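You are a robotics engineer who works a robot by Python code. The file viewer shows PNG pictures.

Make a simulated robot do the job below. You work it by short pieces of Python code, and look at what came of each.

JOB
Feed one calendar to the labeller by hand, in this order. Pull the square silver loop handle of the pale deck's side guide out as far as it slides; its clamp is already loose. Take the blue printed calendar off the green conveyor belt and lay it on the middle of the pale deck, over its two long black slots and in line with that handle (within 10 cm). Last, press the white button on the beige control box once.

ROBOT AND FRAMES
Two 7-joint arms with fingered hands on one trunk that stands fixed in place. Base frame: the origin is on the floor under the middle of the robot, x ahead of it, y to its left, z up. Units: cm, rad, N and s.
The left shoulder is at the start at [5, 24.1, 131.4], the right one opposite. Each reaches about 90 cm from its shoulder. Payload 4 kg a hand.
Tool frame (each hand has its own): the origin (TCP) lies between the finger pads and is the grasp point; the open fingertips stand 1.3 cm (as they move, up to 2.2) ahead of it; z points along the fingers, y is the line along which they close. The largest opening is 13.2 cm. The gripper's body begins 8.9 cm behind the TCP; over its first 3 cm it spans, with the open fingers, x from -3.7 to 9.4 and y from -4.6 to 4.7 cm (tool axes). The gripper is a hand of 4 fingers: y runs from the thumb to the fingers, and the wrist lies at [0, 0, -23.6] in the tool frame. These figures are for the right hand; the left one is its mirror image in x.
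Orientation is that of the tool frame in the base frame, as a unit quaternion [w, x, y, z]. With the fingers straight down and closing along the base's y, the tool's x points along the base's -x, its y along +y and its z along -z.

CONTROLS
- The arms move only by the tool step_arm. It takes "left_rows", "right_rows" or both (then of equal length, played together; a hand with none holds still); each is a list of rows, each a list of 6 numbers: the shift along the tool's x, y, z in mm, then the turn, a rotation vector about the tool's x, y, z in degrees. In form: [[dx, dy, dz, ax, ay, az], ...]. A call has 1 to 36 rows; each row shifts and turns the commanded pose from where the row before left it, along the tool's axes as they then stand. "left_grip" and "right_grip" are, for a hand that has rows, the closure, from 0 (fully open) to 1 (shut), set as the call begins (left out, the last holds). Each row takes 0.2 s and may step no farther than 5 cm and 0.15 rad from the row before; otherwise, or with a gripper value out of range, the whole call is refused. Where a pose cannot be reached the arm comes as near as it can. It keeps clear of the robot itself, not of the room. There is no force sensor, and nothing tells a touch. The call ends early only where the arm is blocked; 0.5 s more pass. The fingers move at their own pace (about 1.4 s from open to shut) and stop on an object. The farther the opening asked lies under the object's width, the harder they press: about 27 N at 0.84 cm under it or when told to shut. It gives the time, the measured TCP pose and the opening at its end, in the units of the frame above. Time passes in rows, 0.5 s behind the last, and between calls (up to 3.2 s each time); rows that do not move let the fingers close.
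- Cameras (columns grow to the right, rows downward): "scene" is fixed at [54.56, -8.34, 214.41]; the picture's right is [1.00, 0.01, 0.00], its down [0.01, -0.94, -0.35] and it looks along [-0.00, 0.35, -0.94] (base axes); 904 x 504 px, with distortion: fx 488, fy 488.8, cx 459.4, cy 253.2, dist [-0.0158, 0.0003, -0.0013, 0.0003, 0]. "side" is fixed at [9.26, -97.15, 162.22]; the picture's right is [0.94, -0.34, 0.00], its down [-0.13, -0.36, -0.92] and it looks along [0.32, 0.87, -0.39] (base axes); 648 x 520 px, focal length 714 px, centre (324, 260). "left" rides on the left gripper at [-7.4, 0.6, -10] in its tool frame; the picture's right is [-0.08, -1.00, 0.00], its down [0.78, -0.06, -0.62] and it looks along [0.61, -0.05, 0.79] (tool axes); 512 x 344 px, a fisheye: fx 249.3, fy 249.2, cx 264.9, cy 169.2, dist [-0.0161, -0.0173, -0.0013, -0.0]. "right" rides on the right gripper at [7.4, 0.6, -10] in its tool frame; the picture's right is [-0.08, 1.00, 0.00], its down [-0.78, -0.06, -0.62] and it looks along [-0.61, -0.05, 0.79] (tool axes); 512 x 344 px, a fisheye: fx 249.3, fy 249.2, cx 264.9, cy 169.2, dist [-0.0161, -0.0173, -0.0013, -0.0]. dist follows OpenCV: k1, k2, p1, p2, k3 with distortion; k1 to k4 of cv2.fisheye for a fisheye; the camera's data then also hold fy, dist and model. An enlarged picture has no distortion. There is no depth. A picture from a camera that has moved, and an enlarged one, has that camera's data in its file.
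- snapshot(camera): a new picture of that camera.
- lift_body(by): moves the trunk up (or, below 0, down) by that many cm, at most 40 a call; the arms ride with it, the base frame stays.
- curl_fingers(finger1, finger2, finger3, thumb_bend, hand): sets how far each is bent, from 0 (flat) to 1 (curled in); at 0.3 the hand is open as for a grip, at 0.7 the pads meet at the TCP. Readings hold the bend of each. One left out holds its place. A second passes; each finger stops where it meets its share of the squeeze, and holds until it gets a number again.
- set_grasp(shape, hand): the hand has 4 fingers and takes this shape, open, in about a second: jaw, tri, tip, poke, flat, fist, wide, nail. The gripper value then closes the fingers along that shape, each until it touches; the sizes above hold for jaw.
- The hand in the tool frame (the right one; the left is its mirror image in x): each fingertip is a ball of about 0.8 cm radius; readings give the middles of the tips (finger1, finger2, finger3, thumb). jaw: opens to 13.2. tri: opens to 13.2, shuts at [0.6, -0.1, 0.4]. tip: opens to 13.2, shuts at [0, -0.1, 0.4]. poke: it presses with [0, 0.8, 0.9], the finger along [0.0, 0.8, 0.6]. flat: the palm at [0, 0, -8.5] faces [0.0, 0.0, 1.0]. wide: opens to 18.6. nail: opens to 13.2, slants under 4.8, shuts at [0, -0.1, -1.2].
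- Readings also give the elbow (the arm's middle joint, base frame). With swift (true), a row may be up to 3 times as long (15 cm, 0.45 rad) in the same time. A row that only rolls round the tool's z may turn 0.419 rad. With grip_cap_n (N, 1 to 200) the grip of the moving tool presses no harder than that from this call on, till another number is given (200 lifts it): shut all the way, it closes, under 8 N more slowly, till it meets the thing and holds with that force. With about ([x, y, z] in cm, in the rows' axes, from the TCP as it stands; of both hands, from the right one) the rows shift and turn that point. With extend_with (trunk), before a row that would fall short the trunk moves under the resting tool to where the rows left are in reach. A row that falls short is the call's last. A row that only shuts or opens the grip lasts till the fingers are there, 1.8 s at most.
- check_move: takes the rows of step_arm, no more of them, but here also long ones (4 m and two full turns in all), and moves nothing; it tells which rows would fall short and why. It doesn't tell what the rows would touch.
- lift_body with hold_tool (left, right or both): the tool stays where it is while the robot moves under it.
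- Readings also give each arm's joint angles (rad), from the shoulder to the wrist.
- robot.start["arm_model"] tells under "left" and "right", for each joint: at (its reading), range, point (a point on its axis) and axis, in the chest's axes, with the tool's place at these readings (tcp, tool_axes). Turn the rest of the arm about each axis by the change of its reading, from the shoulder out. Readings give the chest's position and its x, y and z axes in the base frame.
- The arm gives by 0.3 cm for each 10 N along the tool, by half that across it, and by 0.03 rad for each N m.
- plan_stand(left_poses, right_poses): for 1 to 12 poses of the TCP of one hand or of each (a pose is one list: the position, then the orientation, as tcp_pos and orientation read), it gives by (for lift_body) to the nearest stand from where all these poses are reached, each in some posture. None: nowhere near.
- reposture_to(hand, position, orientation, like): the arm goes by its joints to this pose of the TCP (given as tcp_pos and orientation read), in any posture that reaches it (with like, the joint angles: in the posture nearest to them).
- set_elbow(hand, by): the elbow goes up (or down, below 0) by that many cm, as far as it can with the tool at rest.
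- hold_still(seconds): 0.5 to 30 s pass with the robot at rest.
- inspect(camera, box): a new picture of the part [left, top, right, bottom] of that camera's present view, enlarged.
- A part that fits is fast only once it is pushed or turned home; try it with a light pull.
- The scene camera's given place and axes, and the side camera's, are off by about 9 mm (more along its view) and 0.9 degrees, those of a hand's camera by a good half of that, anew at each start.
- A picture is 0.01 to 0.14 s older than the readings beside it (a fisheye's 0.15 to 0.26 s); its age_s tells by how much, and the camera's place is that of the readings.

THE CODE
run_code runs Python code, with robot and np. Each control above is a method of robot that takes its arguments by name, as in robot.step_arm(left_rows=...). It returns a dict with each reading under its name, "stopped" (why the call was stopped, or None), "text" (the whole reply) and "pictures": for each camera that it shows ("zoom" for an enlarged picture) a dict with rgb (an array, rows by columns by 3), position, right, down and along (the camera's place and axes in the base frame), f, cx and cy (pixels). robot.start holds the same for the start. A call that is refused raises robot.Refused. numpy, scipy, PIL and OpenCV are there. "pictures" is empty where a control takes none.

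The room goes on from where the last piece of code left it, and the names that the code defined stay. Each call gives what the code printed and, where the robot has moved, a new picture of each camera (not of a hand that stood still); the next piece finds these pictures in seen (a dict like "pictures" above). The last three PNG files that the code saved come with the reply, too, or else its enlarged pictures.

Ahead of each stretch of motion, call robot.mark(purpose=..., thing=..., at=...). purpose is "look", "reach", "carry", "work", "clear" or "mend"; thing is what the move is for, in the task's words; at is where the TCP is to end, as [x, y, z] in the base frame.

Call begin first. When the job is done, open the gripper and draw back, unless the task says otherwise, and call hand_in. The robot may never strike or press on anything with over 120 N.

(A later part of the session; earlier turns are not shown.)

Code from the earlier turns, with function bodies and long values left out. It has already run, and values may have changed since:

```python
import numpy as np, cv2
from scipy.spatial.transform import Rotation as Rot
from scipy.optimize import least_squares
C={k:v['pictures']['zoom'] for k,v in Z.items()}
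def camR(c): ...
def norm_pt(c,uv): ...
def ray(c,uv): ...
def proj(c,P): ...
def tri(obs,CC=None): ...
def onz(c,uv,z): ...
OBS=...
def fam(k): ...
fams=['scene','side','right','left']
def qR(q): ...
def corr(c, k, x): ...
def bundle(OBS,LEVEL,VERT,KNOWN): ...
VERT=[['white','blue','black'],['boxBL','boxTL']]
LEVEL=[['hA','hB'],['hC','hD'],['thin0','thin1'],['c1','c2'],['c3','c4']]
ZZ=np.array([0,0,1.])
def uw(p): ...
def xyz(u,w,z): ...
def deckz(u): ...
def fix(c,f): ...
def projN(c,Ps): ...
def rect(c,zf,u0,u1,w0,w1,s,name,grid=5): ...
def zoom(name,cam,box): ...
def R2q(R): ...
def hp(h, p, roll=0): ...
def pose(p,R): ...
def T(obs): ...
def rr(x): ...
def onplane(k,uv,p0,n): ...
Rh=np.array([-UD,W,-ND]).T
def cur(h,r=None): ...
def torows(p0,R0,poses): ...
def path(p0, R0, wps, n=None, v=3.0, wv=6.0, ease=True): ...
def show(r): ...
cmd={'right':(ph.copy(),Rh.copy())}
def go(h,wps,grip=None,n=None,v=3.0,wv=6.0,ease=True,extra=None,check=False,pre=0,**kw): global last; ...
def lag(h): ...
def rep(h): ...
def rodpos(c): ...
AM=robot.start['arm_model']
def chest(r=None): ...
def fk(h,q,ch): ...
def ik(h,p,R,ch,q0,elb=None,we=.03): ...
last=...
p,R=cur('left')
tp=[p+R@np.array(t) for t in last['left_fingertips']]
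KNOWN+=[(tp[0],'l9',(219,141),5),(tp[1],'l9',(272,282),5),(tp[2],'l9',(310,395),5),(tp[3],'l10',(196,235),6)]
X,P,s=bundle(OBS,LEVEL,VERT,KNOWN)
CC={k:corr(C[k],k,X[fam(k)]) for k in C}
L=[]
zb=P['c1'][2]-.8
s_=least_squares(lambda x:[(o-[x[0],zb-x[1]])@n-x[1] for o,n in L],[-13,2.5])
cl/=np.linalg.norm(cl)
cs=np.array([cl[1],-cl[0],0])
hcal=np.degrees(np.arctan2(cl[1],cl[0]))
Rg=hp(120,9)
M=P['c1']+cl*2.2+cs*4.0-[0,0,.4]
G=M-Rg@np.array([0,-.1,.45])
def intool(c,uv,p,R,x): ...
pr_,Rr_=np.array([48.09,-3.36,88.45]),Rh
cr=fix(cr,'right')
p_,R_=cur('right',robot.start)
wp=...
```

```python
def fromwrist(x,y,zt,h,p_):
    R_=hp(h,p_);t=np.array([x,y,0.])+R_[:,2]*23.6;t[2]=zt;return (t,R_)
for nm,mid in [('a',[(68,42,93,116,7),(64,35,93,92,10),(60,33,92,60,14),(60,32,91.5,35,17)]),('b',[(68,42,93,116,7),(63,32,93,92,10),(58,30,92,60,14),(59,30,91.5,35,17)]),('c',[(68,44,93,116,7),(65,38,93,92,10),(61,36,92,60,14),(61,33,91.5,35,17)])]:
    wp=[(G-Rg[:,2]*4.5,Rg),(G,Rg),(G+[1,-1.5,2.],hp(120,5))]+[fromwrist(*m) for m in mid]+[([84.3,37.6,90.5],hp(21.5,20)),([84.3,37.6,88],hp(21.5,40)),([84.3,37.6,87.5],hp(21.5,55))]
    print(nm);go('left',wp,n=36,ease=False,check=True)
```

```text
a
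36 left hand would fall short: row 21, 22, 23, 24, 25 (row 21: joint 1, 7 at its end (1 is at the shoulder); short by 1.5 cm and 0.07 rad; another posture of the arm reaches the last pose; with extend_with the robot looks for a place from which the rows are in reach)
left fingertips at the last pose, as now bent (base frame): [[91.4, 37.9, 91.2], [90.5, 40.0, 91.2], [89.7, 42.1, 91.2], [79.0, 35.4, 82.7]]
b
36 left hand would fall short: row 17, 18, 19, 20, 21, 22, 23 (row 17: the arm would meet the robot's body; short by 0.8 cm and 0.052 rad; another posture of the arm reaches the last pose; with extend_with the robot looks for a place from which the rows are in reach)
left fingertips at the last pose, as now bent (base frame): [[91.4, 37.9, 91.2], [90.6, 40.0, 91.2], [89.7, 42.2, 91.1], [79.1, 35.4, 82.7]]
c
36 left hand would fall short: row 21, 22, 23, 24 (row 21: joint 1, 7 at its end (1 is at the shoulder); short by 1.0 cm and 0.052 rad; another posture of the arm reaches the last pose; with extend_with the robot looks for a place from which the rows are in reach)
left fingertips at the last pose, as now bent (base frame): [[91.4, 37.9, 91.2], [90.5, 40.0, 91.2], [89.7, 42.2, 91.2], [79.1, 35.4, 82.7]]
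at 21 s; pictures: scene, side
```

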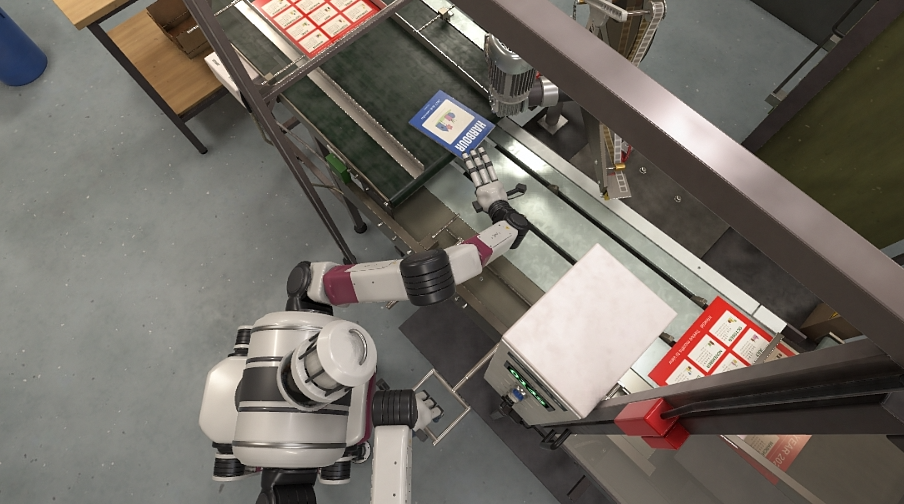

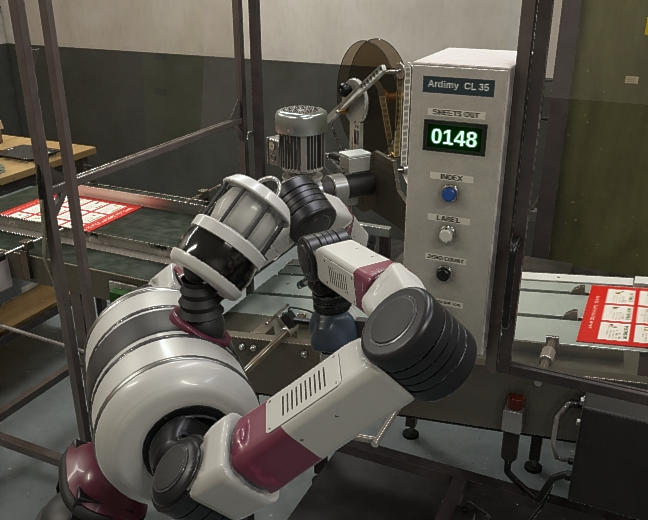

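```python
ch=chest()
def swivel(h,p,R,ch,ang):
    c,Rc=ch;S=c+Rc@np.array(AM[h]['point'][1]);Wr=p-R[:,2]*23.62
    d=Wr-S;D=np.linalg.norm(d);d/=D;l1,l2=34.45,31.85
    a=(l1*l1-l2*l2+D*D)/(2*D);r=np.sqrt(max(l1*l1-a*a,0))
    up=ZZ-d*d[2];up/=np.linalg.norm(up);out=np.cross(up,d)*(1 if h=='left' else -1)
    return S+d*a+r*(up*np.cos(np.radians(ang))+out*np.sin(np.radians(ang)))
mid=[(68,42,93,116,7),(64,35,93,92,10),(60,33,92,60,14),(60,32,91.5,35,17)]
wp=[cur('left'),(G,Rg)]+[fromwrist(*m) for m in mid]+[(np.array([84.3,37.6,90.5]),hp(21.5,20)),(np.array([84.3,37.6,88]),hp(21.5,40)),(np.array([84.3,37.6,87.5]),hp(21.5,55))]
for ang in [-33,0,25,45,65]:
    q=np.array(last['left_joint angles']);print('ang',ang)
    for p_,R_ in wp:
        e0=swivel('left',p_,R_,ch,ang);q,e,el=ik('left',p_,R_,ch,q,e0,we=.05);print('  ',q,round(e,2),el,round(np.linalg.norm(el-e0),1))
```

```text
ang -33
   [ 2.81 -0.15 -0.63  1.61 -0.78 -1.03  2.15] 0.0 [ 48.1   20.91 118.9 ] 0.0
   [ 2.61  0.09 -0.68  1.38 -0.95 -1.14  2.25] 0.0 [ 51.02  29.25 112.66] 0.0
   [ 2.68 -0.07 -0.63  1.52 -0.97 -1.16  2.3 ] 0.0 [ 50.4   23.7  115.07] 0.0
   [ 2.81 -0.23 -0.56  1.79 -1.27 -0.86  2.51] 0.0 [ 47.85  17.78 118.47] 0.0
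   [ 2.94 -0.21 -0.44  1.96 -2.09 -0.69  3.  ] 0.01 [ 45.48  18.19 121.88] 3.0
   [ 2.97 -0.05 -0.24  1.92 -2.51 -0.82  3.  ] 1.33 [ 45.36  23.06 122.81] 8.4
   [ 2.97  0.   -0.13  1.82 -2.74 -0.7   3.  ] 0.82 [ 45.41  24.71 122.77] 11.2
   [ 2.97 -0.11 -0.29  1.63 -2.64 -0.06  3.  ] 0.74 [ 45.27  21.35 122.77] 6.2
   [ 2.87 -0.23 -0.57  1.45 -2.2   0.48  2.71] 0.0 [ 46.79  17.85 120.06] 0.0
ang 0
   [ 2.97  0.18 -0.25  1.6  -1.22 -1.35  2.37] 0.01 [ 44.88  31.03 122.33] 1.1
   [ 2.77  0.4  -0.26  1.38 -1.43 -1.49  2.4 ] 0.0 [ 46.66  38.38 115.64] 0.0
   [ 2.84  0.28 -0.21  1.52 -1.41 -1.54  2.45] 0.0 [ 46.85  34.26 118.35] 0.0
   [ 2.96  0.17 -0.17  1.79 -1.65 -1.32  2.57] 0.0 [ 45.08  30.42 122.28] 0.0
   [ 2.97 -0.14 -0.38  1.96 -2.09 -0.77  2.95] 0.06 [ 45.14  20.37 122.77] 9.4
   [ 2.97 -0.04 -0.23  1.92 -2.52 -0.83  3.  ] 1.37 [ 45.37  23.42 122.81] 6.3
   [ 2.97  0.01 -0.13  1.82 -2.75 -0.71  3.  ] 0.83 [ 45.41  24.97 122.77] 2.7
   [ 2.97 -0.1  -0.29  1.63 -2.64 -0.06  3.  ] 0.78 [ 45.28  21.51 122.77] 6.5
   [ 2.94 -0.09 -0.37  1.45 -2.64  0.37  3.  ] 0.02 [ 45.86  22.05 122.14] 6.4
ang 25
   [ 2.97  0.2  -0.23  1.6  -1.24 -1.39  2.38] 0.1 [ 44.78  31.81 122.2 ] 9.7
   [ 2.8   0.67  0.07  1.38 -1.76 -1.77  2.39] 0.0 [ 42.88  45.27 113.91] 0.0
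   [ 2.86  0.57  0.11  1.52 -1.72 -1.85  2.46] 0.0 [ 43.73  42.32 116.44] 0.0
   [ 2.97  0.52  0.14  1.79 -1.92 -1.68  2.49] 0.01 [ 42.42  40.76 119.73] 0.7
   [ 2.97  0.78  0.38  1.96 -2.45 -1.57  2.26] 0.06 [ 38.91  47.47 116.41] 9.7
   [ 2.97  0.78  0.41  1.97 -2.64 -1.22  2.16] 0.06 [ 38.98  47.33 116.54] 10.2
   [ 2.97  0.5   0.28  1.84 -2.65 -0.89  2.34] 0.02 [ 42.72  39.81 120.15] 2.8
   [ 2.97  0.54  0.37  1.67 -2.01 -0.66  1.72] 0.03 [ 42.25  40.91 119.8 ] 4.5
   [ 2.97  0.41  0.26  1.45 -1.18 -0.59  1.03] 0.01 [ 43.56  37.21 120.99] 0.8
ang 45
   [ 2.97  0.23 -0.2   1.59 -1.27 -1.42  2.39] 0.18 [ 44.65  32.65 122.04] 15.9
   [ 2.74  0.88  0.39  1.38 -2.05 -1.99  2.31] 0.0 [ 40.09  49.77 110.23] 0.0
   [ 2.82  0.71  0.3   1.52 -1.89 -2.01  2.42] 0.01 [ 42.2   45.91 114.07] 2.6
   [ 2.89  0.75  0.4   1.79 -2.14 -1.91  2.38] 0.0 [ 40.67  46.62 115.34] 0.0
   [ 2.97  0.79  0.39  1.96 -2.45 -1.57  2.25] 0.01 [ 38.75  47.71 116.26] 1.1
   [ 2.97  0.78  0.42  1.97 -2.65 -1.22  2.16] 0.01 [ 38.86  47.52 116.42] 1.5
   [ 2.89  0.67  0.48  1.85 -2.66 -0.98  2.13] 0.0 [ 42.02  44.27 116.64] 0.0
   [ 2.92  0.64  0.5   1.67 -2.05 -0.76  1.64] 0.0 [ 42.    43.38 117.69] 0.0
   [ 2.88  0.59  0.54  1.45 -1.46 -0.8   1.11] 0.0 [ 43.21  42.03 117.51] 0.0
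ang 65
   [ 2.9   0.78  0.44  1.61 -1.83 -2.01  2.4 ] 0.02 [ 39.83  47.47 115.21] 6.3
   [ 2.72  0.89  0.43  1.38 -2.08 -2.01  2.3 ] 0.02 [ 39.85  50.13 109.79] 5.8
   [ 2.82  0.71  0.3   1.52 -1.89 -2.01  2.42] 0.02 [ 42.18  45.93 114.06] 9.6
   [ 2.82  0.84  0.55  1.79 -2.25 -2.01  2.3 ] 0.01 [ 39.95  48.77 112.75] 4.8
   [ 2.76  1.    0.74  1.96 -2.63 -1.72  2.04] 0.0 [ 37.41  51.91 109.74] 0.0
   [ 2.76  0.98  0.75  1.97 -2.73 -1.33  1.92] 0.0 [ 37.78  51.52 110.17] 0.0
   [ 2.66  0.88  0.86  1.85 -2.7  -1.1   1.83] 0.0 [ 41.17  49.06 109.7 ] 0.0
   [ 2.7   0.83  0.89  1.67 -2.16 -0.99  1.47] 0.0 [ 41.74  47.85 111.33] 0.0
   [ 2.69  0.76  0.93  1.45 -1.71 -1.03  1.11] 0.0 [ 43.26  45.97 111.99] 0.0
at 21 s; pictures: none, as the robot has not moved
```

```python
q0=np.array(last['left_joint angles'])
pp=G-Rg[:,2]*5.5
for ang in [35,42]:
    qm,e,el=ik('left',pp,Rg,ch,q0,swivel('left',pp,Rg,ch,ang),we=.05);print(qm,e,el)
    for a in np.linspace(0,1,9):
        q=q0+(qm-q0)*a;p_,R_,pts=fk('left',q,ch)
        print(round(a,2),uw(p_),'z',R_[:,2],'elb',pts[3],'thumb',uw(p_+R_@[0,-7.6,.4]),'f1',p_+R_@[-2.3,7.4,.5],'cam',p_+R_@[-9.4,.6,-10])
```

```text
[ 2.74  0.68  0.3   1.35 -1.83 -1.95  2.37] 9.099445519077462e-05 [ 43.69  45.19 112.52]
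0.0 [-0.92 83.33 93.44] z [-0.38  0.86 -0.34] elb [ 47.96  21.05 119.14] thumb [ 1.14 82.53 86.16] f1 [ 59.17  63.24 100.23] cam [70.58 54.93 97.41]
0.12 [-1.4  83.23 91.32] z [-0.42  0.85 -0.31] elb [ 48.37  24.31 118.77] thumb [ 0.25 81.87 84.02] f1 [59.38 63.62 97.94] cam [70.55 55.37 94.15]
0.25 [-1.57 83.41 89.78] z [-0.44  0.85 -0.29] elb [ 48.51  27.54 118.24] thumb [-0.27 81.65 82.49] f1 [59.86 63.89 96.25] cam [70.71 55.61 91.71]
0.38 [-1.56 83.85 88.78] z [-0.44  0.86 -0.26] elb [ 48.37  30.73 117.56] thumb [-0.54 81.89 81.5 ] f1 [60.5  64.14 95.18] cam [71.07 55.81 90.1 ]
0.5 [-1.51 84.5  88.31] z [-0.44  0.86 -0.24] elb [ 47.96  33.84 116.76] thumb [-0.69 82.52 81.01] f1 [61.14 64.43 94.73] cam [71.56 56.13 89.31]
0.62 [-1.58 85.28 88.38] z [-0.44  0.87 -0.22] elb [ 47.29  36.87 115.84] thumb [-0.87 83.48 81.02] f1 [61.6  64.85 94.91] cam [72.05 56.69 89.33]
0.75 [-1.96 86.09 88.97] z [-0.45  0.87 -0.2 ] elb [ 46.35  39.78 114.82] thumb [-1.28 84.66 81.53] f1 [61.67 65.46 95.7 ] cam [72.38 57.64 90.13]
0.88 [-2.81 86.81 90.04] z [-0.46  0.87 -0.18] elb [ 45.15  42.56 113.71] thumb [-2.1  85.92 82.52] f1 [61.15 66.3  97.02] cam [72.34 59.06 91.61]
1.0 [-4.28 87.3  91.5 ] z [-0.49  0.86 -0.16] elb [ 43.69  45.19 112.52] thumb [-3.51 87.09 83.93] f1 [59.87 67.34 98.73] cam [71.73 60.98 93.66]
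[ 2.72  0.74  0.38  1.35 -1.91 -2.01  2.35] 0.001381967965727746 [ 43.11  46.38 111.51]
0.0 [-0.92 83.33 93.44] z [-0.38  0.86 -0.34] elb [ 47.96  21.05 119.14] thumb [ 1.14 82.53 86.16] f1 [ 59.17  63.24 100.23] cam [70.58 54.93 97.41]
0.12 [-1.34 83.16 90.99] z [-0.42  0.85 -0.31] elb [ 48.43  24.5  118.66] thumb [ 0.26 81.69 83.7 ] f1 [59.48 63.55 97.56] cam [70.56 55.25 93.67]
0.25 [-1.4  83.3  89.22] z [-0.44  0.85 -0.29] elb [ 48.59  27.92 118.01] thumb [-0.19 81.37 81.96] f1 [60.09 63.74 95.6 ] cam [70.76 55.32 90.89]
0.38 [-1.25 83.75 88.08] z [-0.44  0.86 -0.26] elb [ 48.44  31.28 117.21] thumb [-0.35 81.57 80.84] f1 [60.88 63.89 94.36] cam [71.19 55.35 89.09]
0.5 [-1.07 84.44 87.57] z [-0.43  0.87 -0.24] elb [ 47.99  34.56 116.27] thumb [-0.37 82.24 80.32] f1 [61.65 64.11 93.87] cam [71.76 55.54 88.26]
0.62 [-1.06 85.27 87.7 ] z [-0.43  0.88 -0.22] elb [ 47.22  37.74 115.21] thumb [-0.46 83.27 80.38] f1 [62.19 64.51 94.13] cam [72.33 56.08 88.39]
0.75 [-1.47 86.13 88.45] z [-0.43  0.88 -0.2 ] elb [ 46.15  40.78 114.06] thumb [-0.86 84.55 81.03] f1 [62.22 65.17 95.11] cam [72.69 57.1  89.42]
0.88 [-2.49 86.87 89.76] z [-0.45  0.87 -0.18] elb [ 44.78  43.67 112.82] thumb [-1.81 85.89 82.24] f1 [61.52 66.12 96.7 ] cam [72.58 58.73 91.23]
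1.0 [-4.28 87.3  91.5 ] z [-0.49  0.86 -0.16] elb [ 43.11  46.38 111.51] thumb [-3.51 87.09 83.93] f1 [59.87 67.34 98.73] cam [71.73 60.98 93.66]
at 21 s; pictures: none, as the robot has not moved
```

```python
pc,Rc=cur('left')
pmid=(pc+pp)/2+[0.3,0.3,0.2];Rmid=hp(118,14)
qa,e,el=ik('left',pmid,Rmid,ch,q0,swivel('left',pmid,Rmid,ch,2),we=.05);print(qa,e,el)
qb,e,el=ik('left',pp,Rg,ch,qa,swivel('left',pp,Rg,ch,33),we=.05);print(qb,e,el)
for qs,qe in [(q0,qa),(qa,qb)]:
    for a in np.linspace(0,1,5):
        q=qs+(qe-qs)*a;p_,R_,pts=fk('left',q,ch)
        print(round(a,2),uw(p_),'elb',pts[3],'thumb',uw(p_+R_@[0,-7.6,.4]),'f1',p_+R_@[-2.3,7.4,.5],'cam',p_+R_@[-9.4,.6,-10])
```

```text
[ 2.86  0.29 -0.19  1.45 -1.32 -1.52  2.38] 7.604811765433362e-05 [ 46.42  34.65 118.76]
[ 2.75  0.66  0.26  1.35 -1.8  -1.93  2.38] 9.052245474919942e-05 [ 43.92  44.71 112.88]
0.0 [-0.92 83.33 93.44] elb [ 47.96  21.05 119.14] thumb [ 1.14 82.53 86.16] f1 [ 59.17  63.24 100.23] cam [70.58 54.93 97.41]
0.25 [-1.59 83.55 92.41] elb [ 48.01  24.52 119.33] thumb [ 0.21 82.57 85.08] f1 [59.1  63.86 99.16] cam [70.56 55.88 95.73]
0.5 [-1.98 84.07 91.93] elb [ 47.76  27.96 119.33] thumb [-0.39 83.08 84.56] f1 [59.3  64.41 98.72] cam [70.8  56.68 94.86]
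0.75 [-2.26 84.83 91.98] elb [ 47.23  31.35 119.14] thumb [-0.81 84.02 84.56] f1 [59.59 64.95 98.88] cam [71.19 57.49 94.8 ]
1.0 [-2.59 85.74 92.54] elb [ 46.42  34.65 118.76] thumb [-1.21 85.31 85.07] f1 [59.75 65.55 99.6 ] cam [71.58 58.43 95.55]
0.0 [-2.59 85.74 92.54] elb [ 46.42  34.65 118.76] thumb [-1.21 85.31 85.07] f1 [59.75 65.55 99.6 ] cam [71.58 58.43 95.55]
0.25 [-2.54 86.17 91.62] elb [ 46.17  37.32 117.37] thumb [-1.4  85.57 84.12] f1 [60.4  65.76 98.65] cam [71.99 58.56 94.1 ]
0.5 [-2.73 86.62 91.15] elb [ 45.67  39.89 115.91] thumb [-1.76 86.01 83.63] f1 [60.71 66.1  98.21] cam [72.22 58.97 93.34]
0.75 [-3.27 87.02 91.13] elb [ 44.92  42.36 114.4 ] thumb [-2.42 86.55 83.58] f1 [60.57 66.62 98.25] cam [72.17 59.76 93.22]
1.0 [-4.28 87.3  91.5 ] elb [ 43.92  44.71 112.88] thumb [-3.51 87.09 83.93] f1 [59.87 67.34 98.73] cam [71.73 60.98 93.66]
at 21 s; pictures: none, as the robot has not moved
```

```python
robot.mark(purpose='reach',thing='blue printed calendar',at=G.tolist())
last=robot.reposture_to(hand='left',position=pmid.tolist(),orientation=[float(a) for a in R2q(Rmid)],like=qa.tolist());print(last['left_joint angles'],last['left_elbow'],last['stopped'])
if last['stopped'] is None and np.abs(np.array(last['left_joint angles'])-qa).max()<.25:
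    last=robot.reposture_to(hand='left',position=pp.tolist(),orientation=[float(a) for a in R2q(Rg)],like=qb.tolist())
show(last)
cmd['left']=cur('left')
mid=[(68,42,93,116,7),(64,35,93,92,10),(60,33,92,60,14),(60,32,91.5,35,17)]
wp=[(G,Rg),(G+[1,-1.5,2.],hp(120,5))]+[fromwrist(*m) for m in mid]+[([84.3,37.6,90.5],hp(21.5,20)),([84.3,37.6,88],hp(21.5,40)),([84.3,37.6,87.5],hp(21.5,55))]
go('left',wp,n=36,ease=False,check=True)
zoom('l11','left',[190,20,340,190])
for k in ['c1','c2','c3','c4']: print(k,proj(CC['l11'],P[k]),proj(CC['l11'],P[k]-[0,0,.8]))
```

```text
[2.836, 0.237, -0.257, 1.452, -1.257, -1.456, 2.365] [46.97, 32.82, 119.15] None
t 24.1 stopped None
left [58.51 64.81 91.87] uw [-4.45 87.2  91.87] z [-0.5   0.85 -0.16] y [-0.08  0.14  0.99] open 13.18 bend [0.3, 0.3, 0.3, 0.3] 
   q [2.763, 0.625, 0.195, 1.36, -1.744, -1.885, 2.384] elbow [44.15, 43.77, 113.76] 
   tips [[-2.32, 7.36, 0.45], [-0.08, 7.36, 0.48], [2.28, 7.44, 0.6], [-0.04, -7.6, 0.4]]
right [45.37 -6.87 97.5 ] uw [36.94 27.22 97.5 ] z [ 0.09 -0.09 -0.99] y [ 0.7   0.71 -0.  ] open 6.55 bend [0.5, 0.5, 0.5, 0.5] 
   q [2.944, 0.456, 1.492, 2.145, -0.916, -1.532, 0.827] elbow [42.16, -36.39, 122.84] 
   tips [[2.32, 4.11, 0.49], [-0.07, 4.13, 0.46], [-2.25, 4.11, 0.55], [-0.03, -4.36, 0.33]]
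chest [17.53, 0.06, 101.7]
36 every row is in reach
left fingertips at the last pose, as now bent (base frame): [[91.1, 37.6, 90.8], [90.3, 39.8, 90.9], [89.4, 41.9, 90.9], [78.8, 35.3, 82.3]]
c1 [268.36 497.12] [299.74 495.69]
c2 [ 280.01 -255.58] [ 321.51 -249.41]
c3 [197.84 379.26] [212.05 379.05]
c4 [193.72  81.96] [209.69  82.92]
at 24 s; pictures: scene, left, side, 117_zoom.png
```

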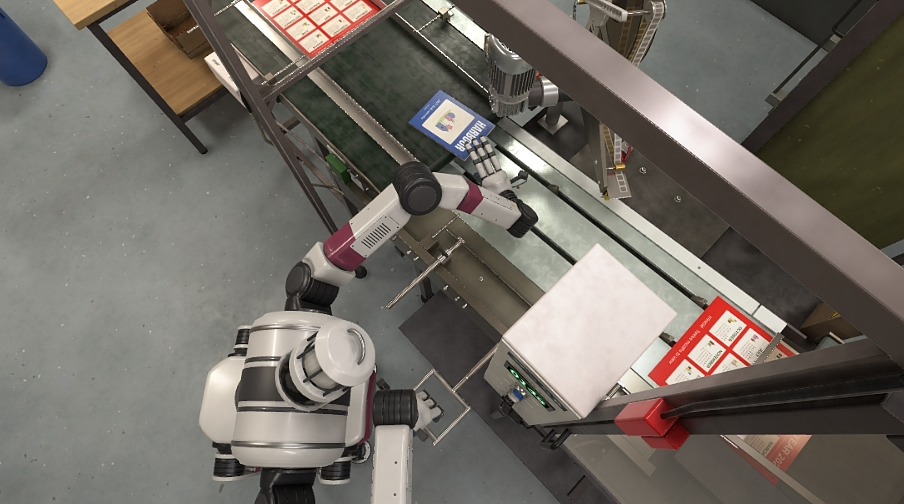

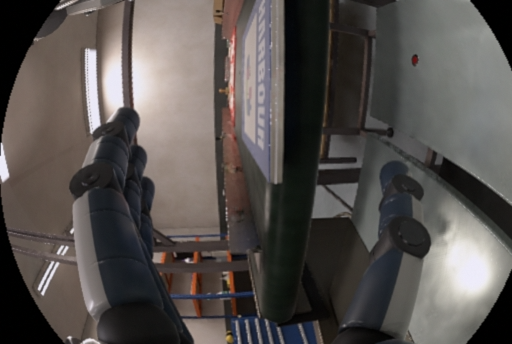

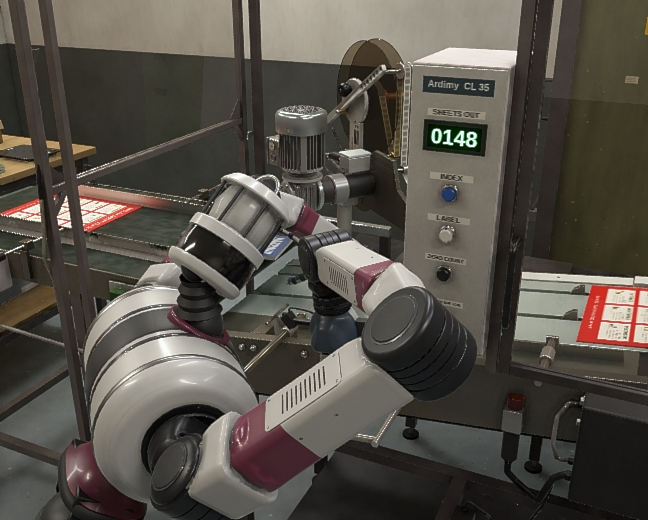

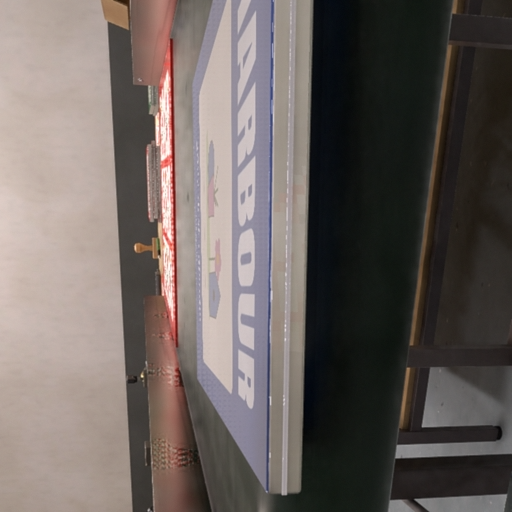

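```python
robot.mark(purpose='reach',thing='blue printed calendar',at=G.tolist())
go('left',[(G,Rg)],grip=0.72,n=7);rep('left');print(last['left_elbow'],last['left_joint angles'])
if np.abs(lag('left')[0]).max()<.5:
    last=robot.step_arm(left_rows=[[0]*6],left_grip=1.0);rep('left')
zoom('l12','left',[170,60,380,270]);zoom('s8','scene',[400,80,540,210]);
```

```text
t 26.8 None uw [-9.47 88.72 90.23] lag [ 0.06  0.02 -0.41] [-0.03  0.11  0.04] open 3.72 bend [0.59, 0.59, 0.59, 0.59] tips [[-2.32, 2.59, 0.45], [0.05, 2.63, 0.53], [2.33, 2.62, 0.5], [-0.02, -2.81, 0.32]]
[43.55, 44.0, 114.38] [2.808, 0.616, 0.0, 1.377, -1.695, -1.716, 2.398]
t 29.1 None uw [-9.52 88.74 90.21] lag [ 0.01  0.04 -0.43] [0.03 0.02 0.15] open 0.73 bend [0.68, 0.68, 0.68, 0.69] tips [[-2.37, 1.21, 0.51], [-0.01, 1.18, 0.47], [2.28, 1.16, 0.54], [-0.07, -0.92, 0.25]]
at 29 s; pictures: scene, left, side, 121_zoom.png, 122_zoom.png
```

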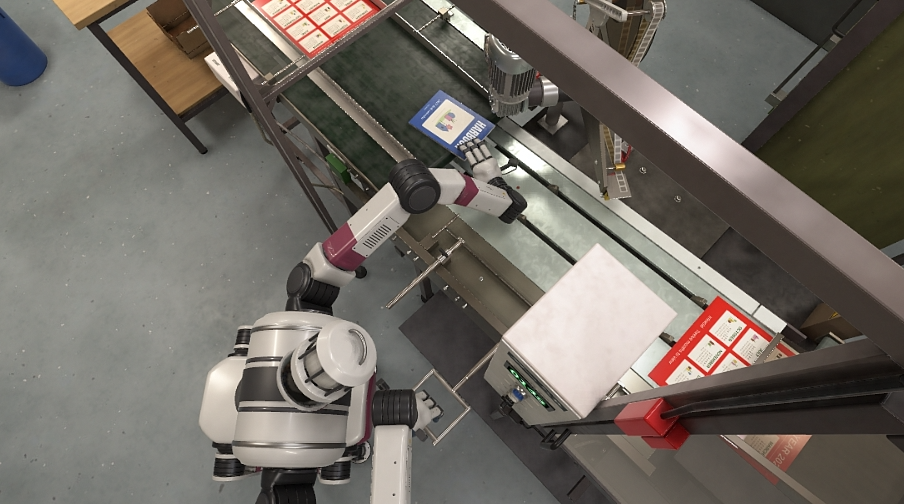

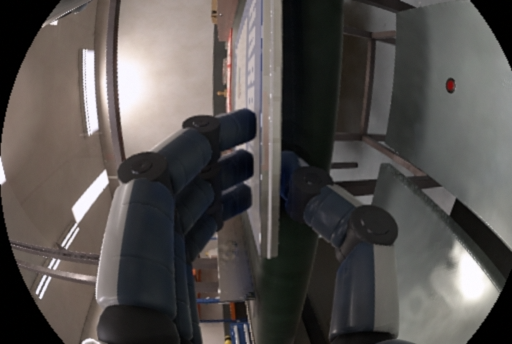

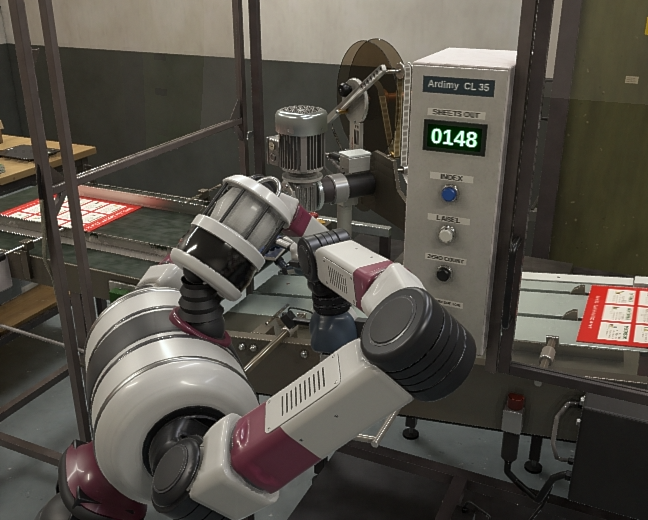

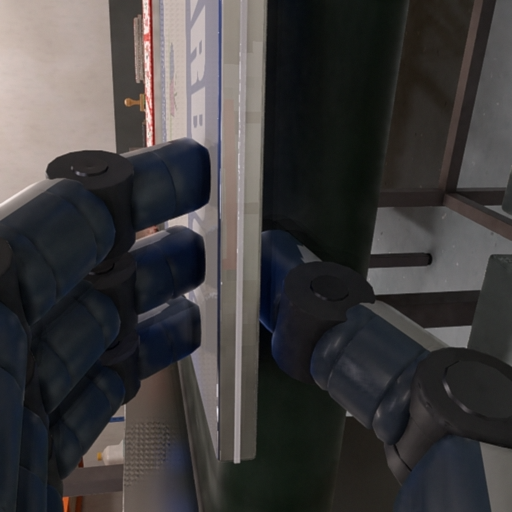

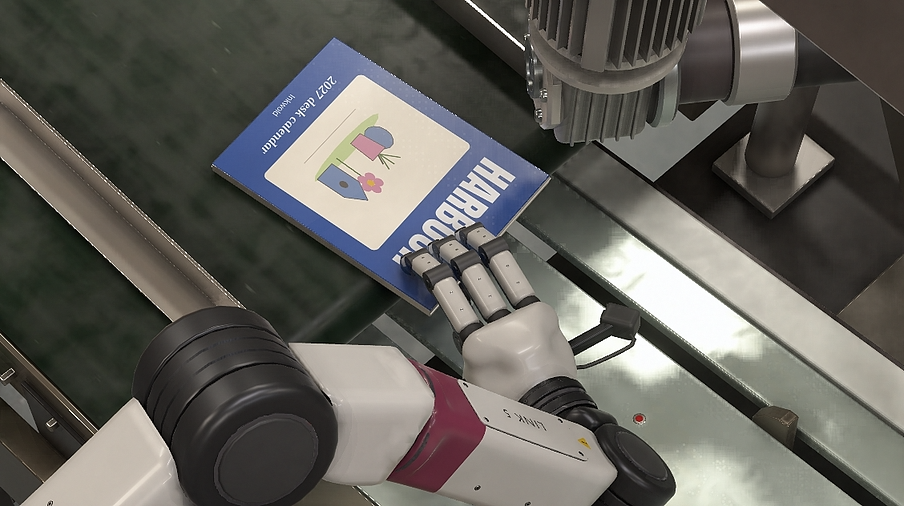

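```python
cmd['left']=(cmd['left'][0]-[0,0,.4],cmd['left'][1])
pG,RG=cur('left')
# calendar top corners in the tool frame at the grasp
CALT={k:RG.T@(P[k]-pG) for k in ['c1','c2','c3','c4']};print(CALT)
robot.mark(purpose='carry',thing='blue printed calendar',at=[84.3,37.6,87.5])
go('left',[(pG+[.3,-.5,2.0],hp(120,7)),(pG+[2.0,-3.6,3.2],hp(119,6))],n=7);rep('left');print(last['left_elbow'],last['left_joint angles'])
zoom('l13','left',[170,20,380,290]);zoom('s9','scene',[400,80,540,210]);
p,R=cur('left')
for k in CALT: print(k,proj(CC['l13'],p+R@CALT[k]),proj(CC['s9'],p+R@CALT[k]),p+R@CALT[k])
```

```text
{'c1': array([ 2.82,  0.14, -3.26]), 'c2': array([-10.8 ,   1.1 ,   2.57]), 'c3': array([11.24,  3.25, 15.63]), 'c4': array([-2.43,  4.2 , 21.49])}
t 30.9 None uw [-5.25 87.77 93.43] lag [0.31 0.16 0.02] [-0.04 -0.4  -0.03] open 0.73 bend [0.67, 0.68, 0.68, 0.69] tips [[-2.37, 1.21, 0.51], [-0.01, 1.18, 0.47], [2.28, 1.16, 0.54], [-0.01, -0.8, 0.22]]
[45.84, 39.39, 116.45] [2.836, 0.459, -0.07, 1.4, -1.585, -1.71, 2.391]
c1 [215.08 440.12] [461.72 334.35] [57.42 61.59 93.91]
c2 [ 211.74 -196.21] [587.58 195.  ] [66.55 73.28 94.27]
c3 [183.57 280.9 ] [239.05 170.43] [40.88 74.33 95.03]
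c4 [178.32  80.95] [368.03  38.07] [50.04 86.08 95.38]
at 31 s; pictures: scene, left, side, 125_zoom.png, 126_zoom.png
```

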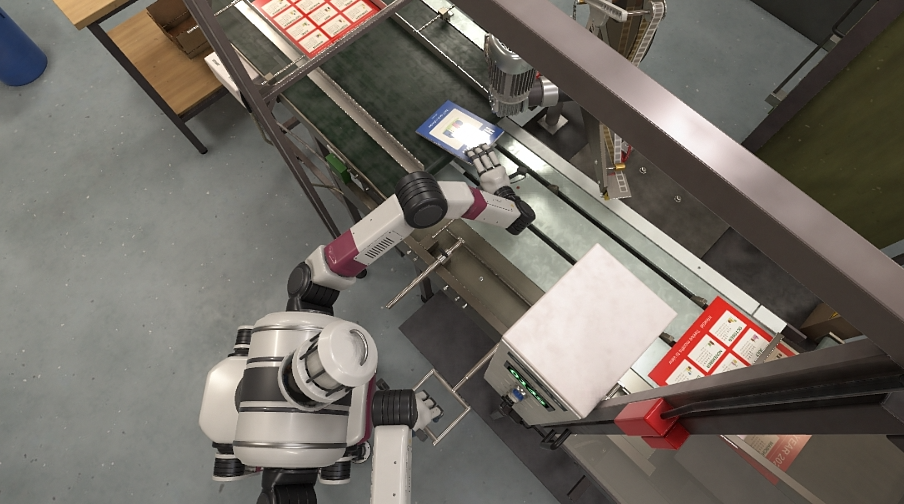

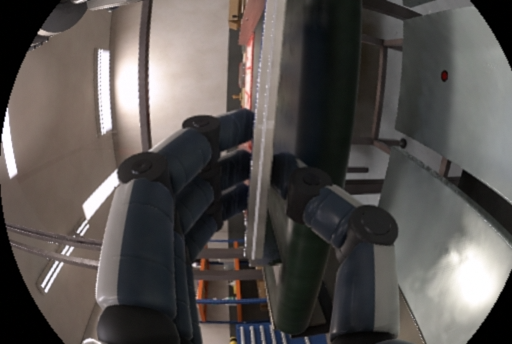

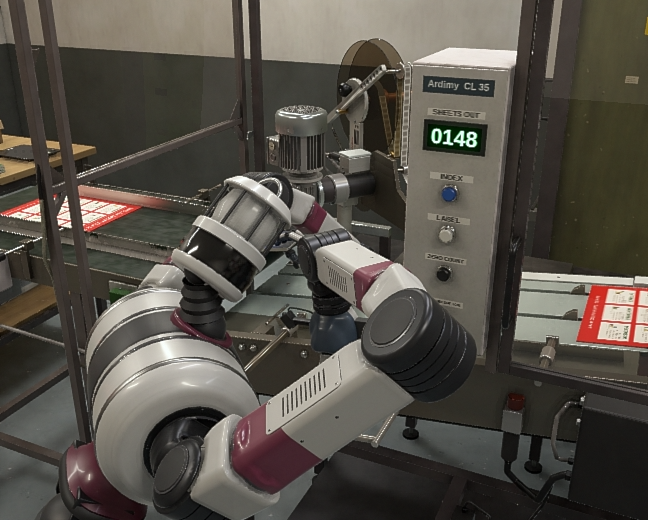

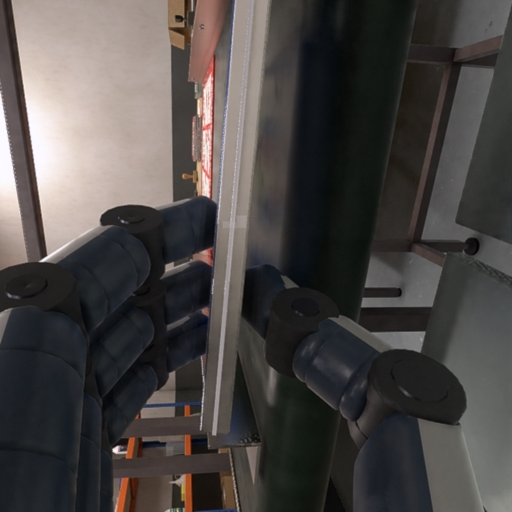

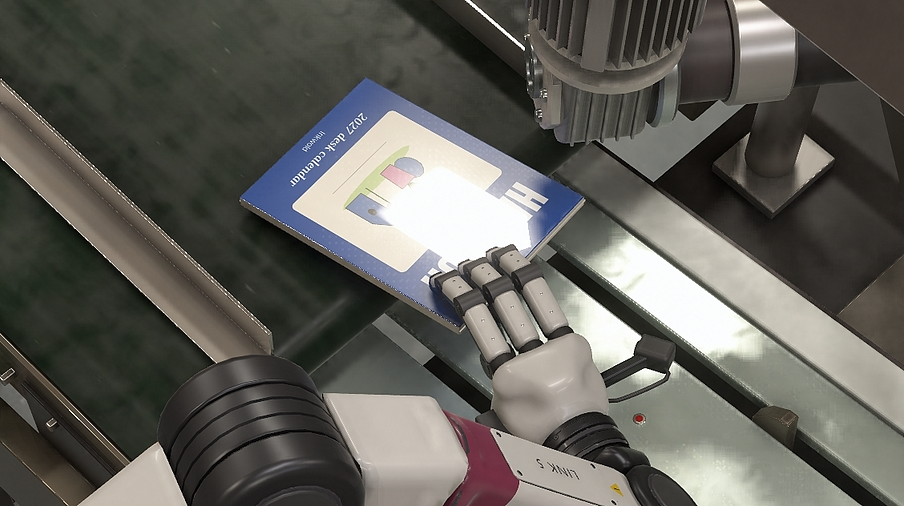

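```python
w1=(np.array([61.,59.5,96.5]),hp(116,0))
mid=[(65,35,97,92,2),(61,34,96,60,5),(61,32,95,35,8)]
wp=[w1]+[fromwrist(*m) for m in mid]+[([84.3,37.6,92],hp(21.5,15)),([84.3,37.6,88],hp(21.5,40)),([84.3,37.6,87.5],hp(21.5,55))]
go('left',wp,n=36,ease=False,check=True)
```

```text
36 every row is in reach
left fingertips at the last pose, as now bent (base frame): [[86.4, 35.8, 87.7], [85.6, 37.9, 87.7], [84.7, 40.1, 87.8], [83.9, 37.3, 86.8]]
at 31 s; pictures: scene, side
```

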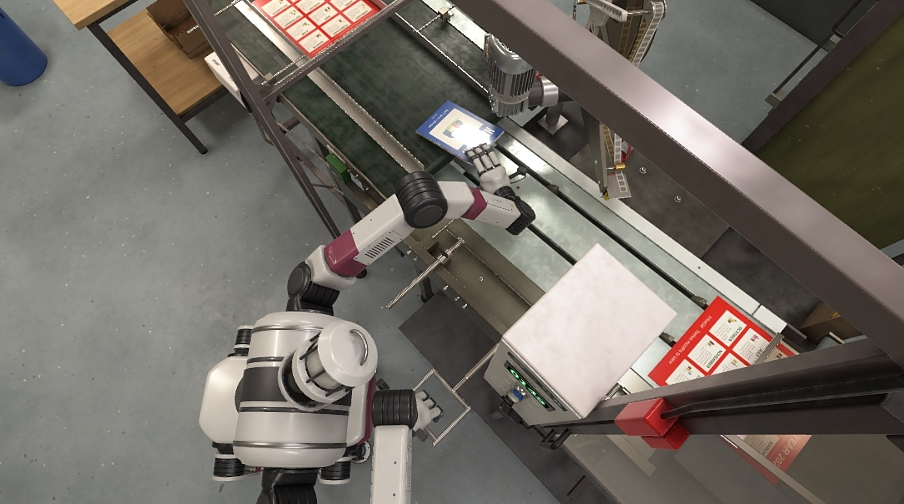

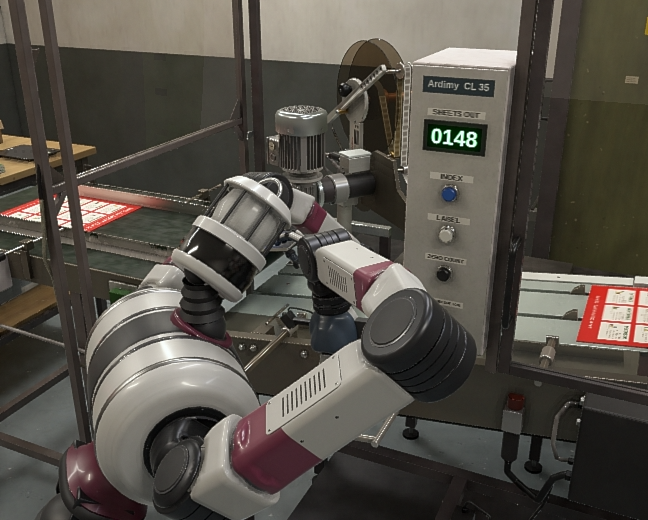

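```python
robot.mark(purpose='carry',thing='blue printed calendar',at=[84.3,37.6,87.5])
go('left',[w1],n=6);rep('left');print(last['left_elbow'],last['left_joint angles'])
zoom('l14','left',[170,20,400,290]);zoom('s10','scene',[400,80,540,210]);
```

```text
t 33.2 None uw [ 1.23 85.21 96.41] lag [ 0.17  0.   -0.09] [-0.06 -0.11 -0.1 ] open 0.66 bend [0.67, 0.67, 0.67, 0.69] tips [[-2.32, 1.23, 0.61], [0.05, 1.28, 0.58], [2.27, 1.23, 0.45], [0.01, -0.76, 0.1]]
[48.76, 30.91, 117.25] [2.819, 0.185, -0.194, 1.433, -1.401, -1.665, 2.388]
at 33 s; pictures: scene, left, side, 131_zoom.png, 132_zoom.png
```

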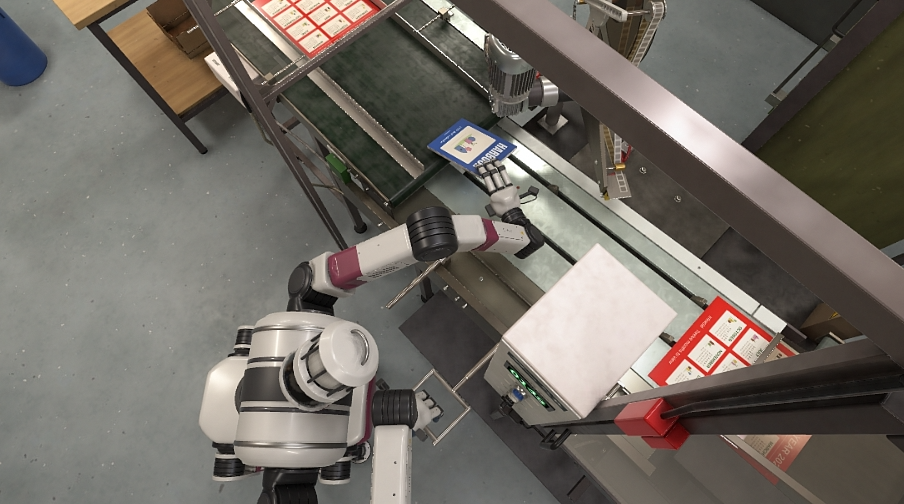

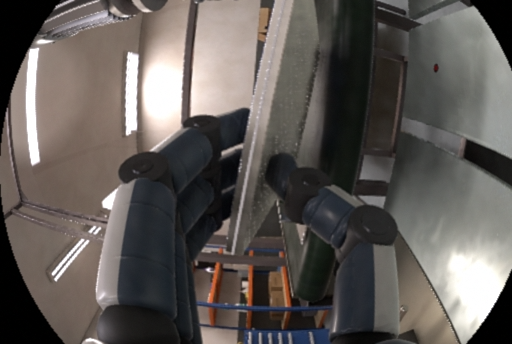

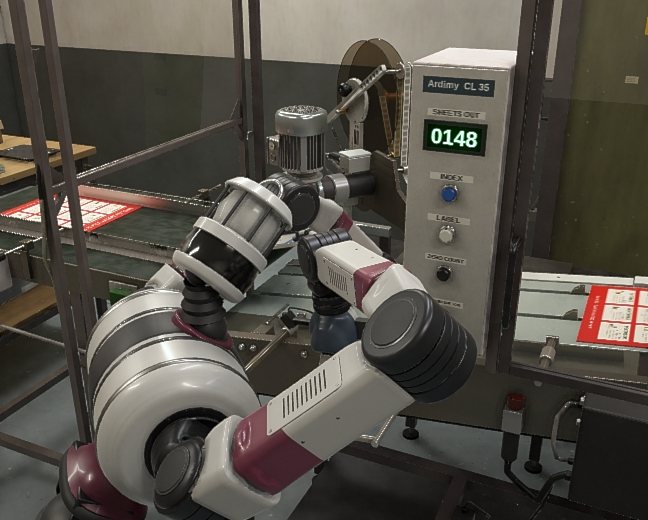

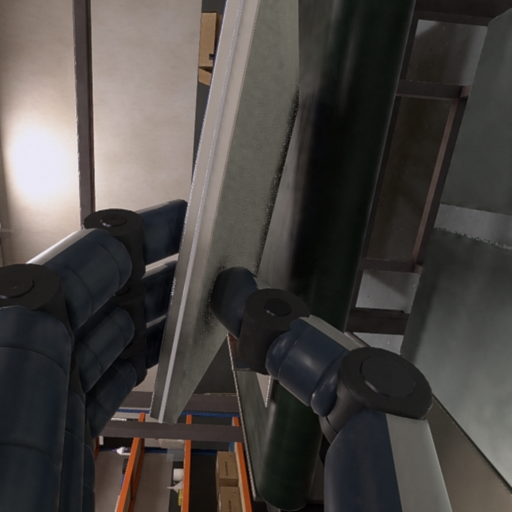

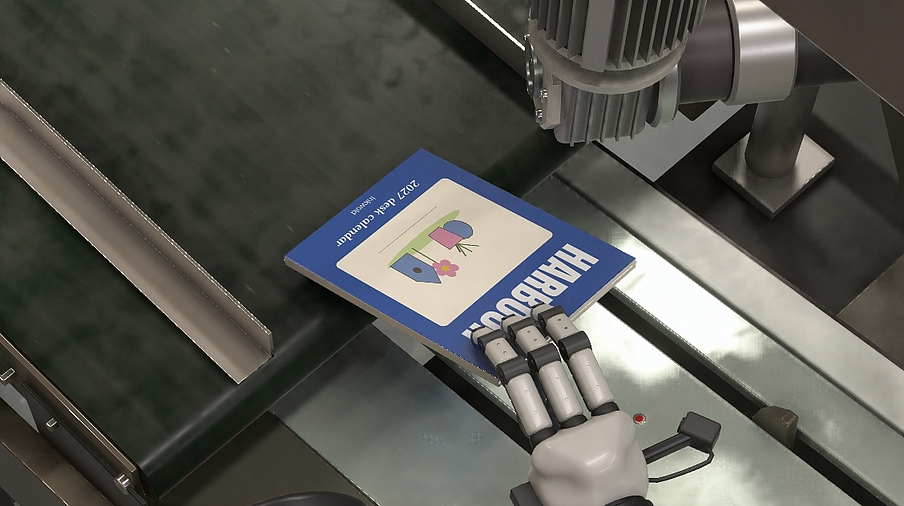

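```python
Lc,Wc=20.9,14.85
CM={'c1':(0,0,0),'c2':(Wc,0,0),'c3':(0,Lc,0),'c4':(Wc,Lc,0)}
for k in list(CM): CM[k+'b']=(CM[k][0],CM[k][1],-.8)
CM={k:np.array(v,float) for k,v in CM.items()}
def fitcal(obs,t0,R0,pinch=True):
    p,R=cur('left');tips=[p+R@np.array(t) for t in last['left_fingertips']]
    def f(x):
        Rr=R0@Rot.from_rotvec(x[3:]).as_matrix();r=[]
        for n,k,uv in obs: r+=list((proj(CC[k],x[:3]+Rr@CM[n])-uv)/2)
        if pinch:
            for t in tips[:3]: r.append(((t-x[:3])@Rr[:,2]-.68)/.15)
            r.append(((tips[3]-x[:3])@Rr[:,2]+1.48)/.15)
        return r
    s=least_squares(f,np.r_[t0,0,0,0]);t=s.x[:3];Rr=R0@Rot.from_rotvec(s.x[3:]).as_matrix()
    print('res',np.round(s.fun,1))
    for k in ['c1','c2','c3','c4']: q=t+Rr@CM[k];print(k,q,uw(q),'above deck',round(q[2]-.8-deckz(uw(q)[0])-.4,1),'tool',R.T@(q-p))
    print('normal in tool',R.T@Rr[:,2],'droop',np.degrees(np.arctan2((R.T@Rr[:,2])[2],(R.T@Rr[:,2])[1])),'tips in cal',[np.round(Rr.T@(a-t),2).tolist() for a in tips])
    return t,Rr
Rc0=np.array([cs,cl,ZZ]).T
p,R=cur('left')
tc,Rc_=fitcal([('c2','s10',(636,259)),('c3','s10',(284,257)),('c4','s10',(421,149)),('c1','l14',(151,417)),('c1b','l14',(177,422)),('c4b','l14',(298,90))],p+R@CALT['c1'],Rc0)
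```

```text
res [-0.9 -1.   1.7 -1.1  2.5 -1.5  1.1 -0.4 -0.9  0.7  0.9  3.6 -0.3  0.2 -0.2  0.6]
c1 [59.51 55.86 97.84] [ 2.58 81.58 97.84] above deck 16.5 tool [ 2.98  1.44 -2.46]
c2 [69.61 66.66 96.44] [ 2.08 96.36 96.44] above deck 15.2 tool [-10.81   0.01   2.84]
c3 [44.48 69.15 92.  ] [-17.44  80.35  92.  ] above deck 13.2 tool [10.71 -4.41 16.05]
c4 [54.57 79.95 90.6 ] [-17.95  95.12  90.6 ] above deck 11.8 tool [-3.08 -5.84 21.36]
normal in tool [0.01 0.96 0.3 ] droop 17.195867061587094 tips in cal [[6.04, 0.82, 0.63], [3.83, 1.66, 0.7], [1.72, 2.38, 0.65], [3.89, 1.79, -1.39]]
at 33 s; pictures: none, as the robot has not moved
```

```python
R2=hp(120,4)
B=xyz(-7.6,88.8,90.35)
robot.mark(purpose='mend',thing='blue printed calendar',at=B.tolist())
go('left',[(xyz(-4.2,87.4,92.3),hp(118.5,3)),(B,R2)],n=10);rep('left');print(last['left_elbow'],last['left_joint angles'])
zoom('l15','left',[170,20,400,290]);zoom('s11','scene',[400,80,540,210]);
```

```text
t 35.6 None uw [-7.41 89.04 90.31] lag [ 0.19  0.24 -0.04] [-0.21 -0.42 -0.06] open 0.63 bend [0.69, 0.68, 0.68, 0.69] tips [[-2.29, 1.13, 0.29], [0.02, 1.15, 0.38], [2.44, 1.12, 0.52], [-0.03, -0.93, 0.36]]
[48.67, 37.01, 113.22] [2.677, 0.356, -0.255, 1.311, -1.426, -1.536, 2.407]
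at 36 s; pictures: scene, left, side, 135_zoom.png, 136_zoom.png
```

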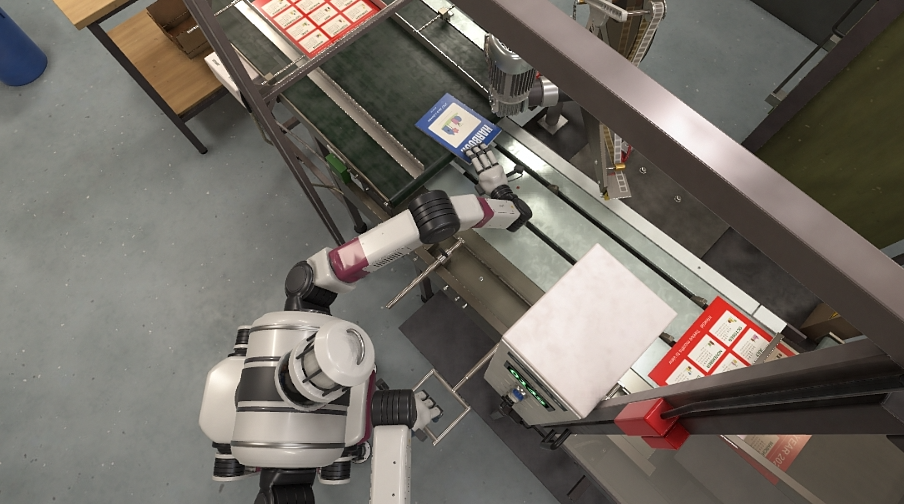

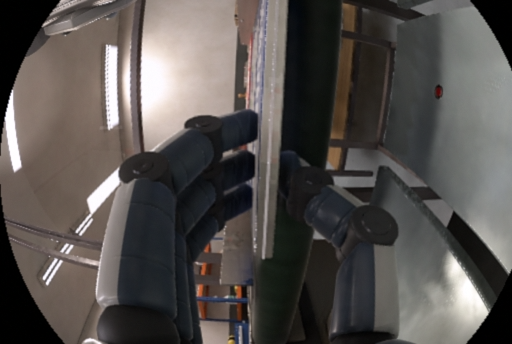

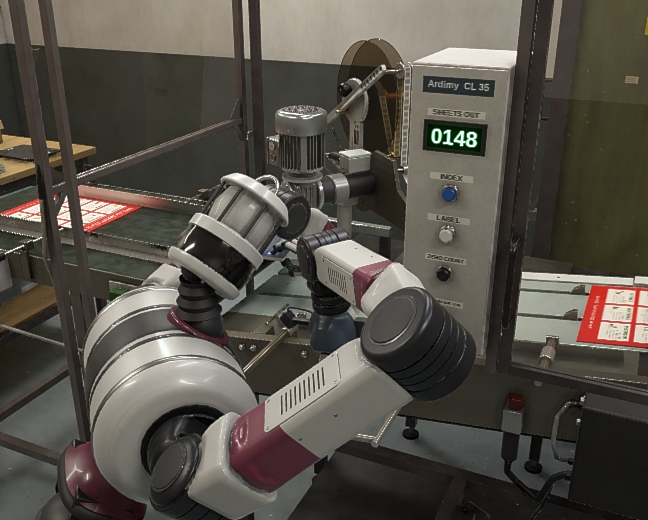

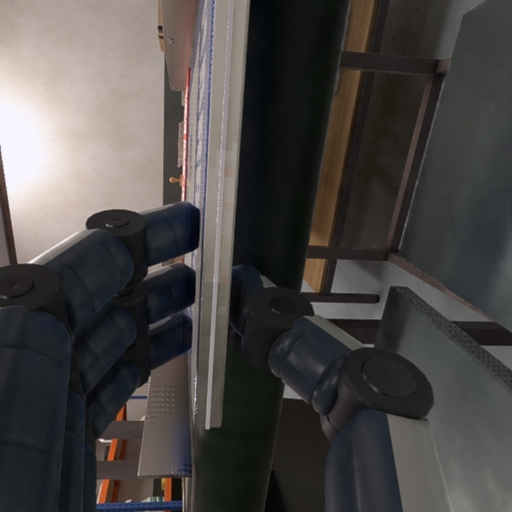

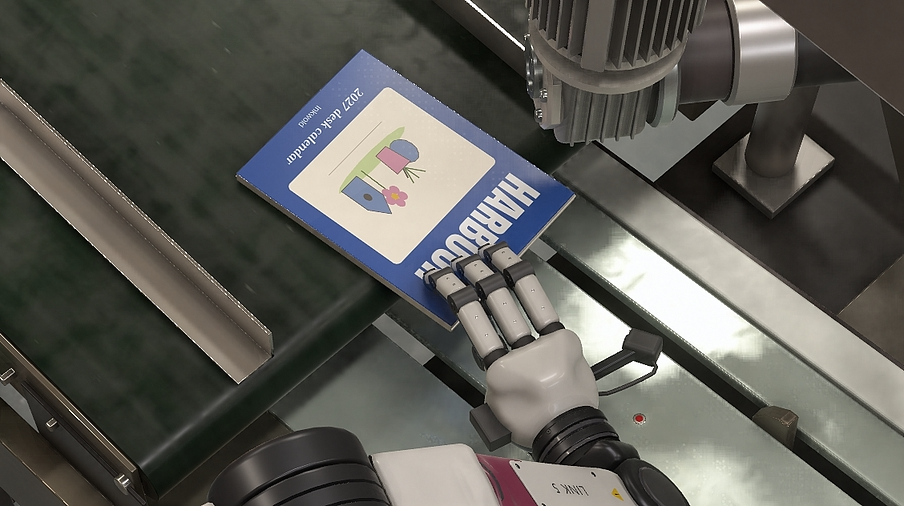

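```python
p,R=cur('left')
tc,Rc_=fitcal([('c1','s11',(450,325)),('c2','s11',(576,194)),('c3','s11',(236,173)),('c4','s11',(362,49)),('c1','l15',(197,427)),('c1b','l15',(221,427))],p+R@CALT['c1'],Rc0)
cen=tc+Rc_@[Wc/2,Lc/2,0];print('centre',uw(cen),'axis heading',np.degrees(np.arctan2(Rc_[1,1],Rc_[0,1])))
print('thumb',uw(p+R@last['left_fingertips'][3]))
for uv in [(341,50),(305,270),(271,480)]:
    o,d=ray(CC['l15'],uv);o=uw(o)[[0,2]];d=uw(d)[[0,2]];d/=np.linalg.norm(d);n_=np.array([-d[1],d[0]]);print('roller tangent dist',(o-[-13.56,87.6])@n_)
```

```text
res [ 0.3  0.1 -1.1 -1.2  0.9  0.   0.3 -0.8 -0.8  0.5 -0.7  0.2  0.7  1.1  1.   1.6]
c1 [56.66 64.32 90.54] [-5.41 85.54 90.54] above deck 10.2 tool [ 2.84  0.04 -2.86]
c2 [65.86 75.97 90.77] [ -7.15 100.29  90.77] above deck 10.6 tool [-10.92   0.62   2.7 ]
c3 [40.25 77.26 90.49] [-26.17  83.1   90.49] above deck 12.7 tool [10.71  1.29 16.45]
c4 [49.45 88.92 90.72] [-27.91  97.84  90.72] above deck 13.2 tool [-3.04  1.87 22.02]
normal in tool [ 0.01  1.   -0.07] droop -4.012606682499457 tips in cal [[5.97, 1.05, 0.79], [3.87, 2.0, 0.84], [1.68, 3.04, 0.83], [3.83, 1.84, -1.24]]
centre [-16.66  91.69  90.63] axis heading 141.7244711086224
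thumb [-7.69 89.15 89.36]
roller tangent dist 2.6978395712921737
roller tangent dist 2.7547956369343223
roller tangent dist 2.8655211474050972
at 36 s; pictures: none, as the robot has not moved
```

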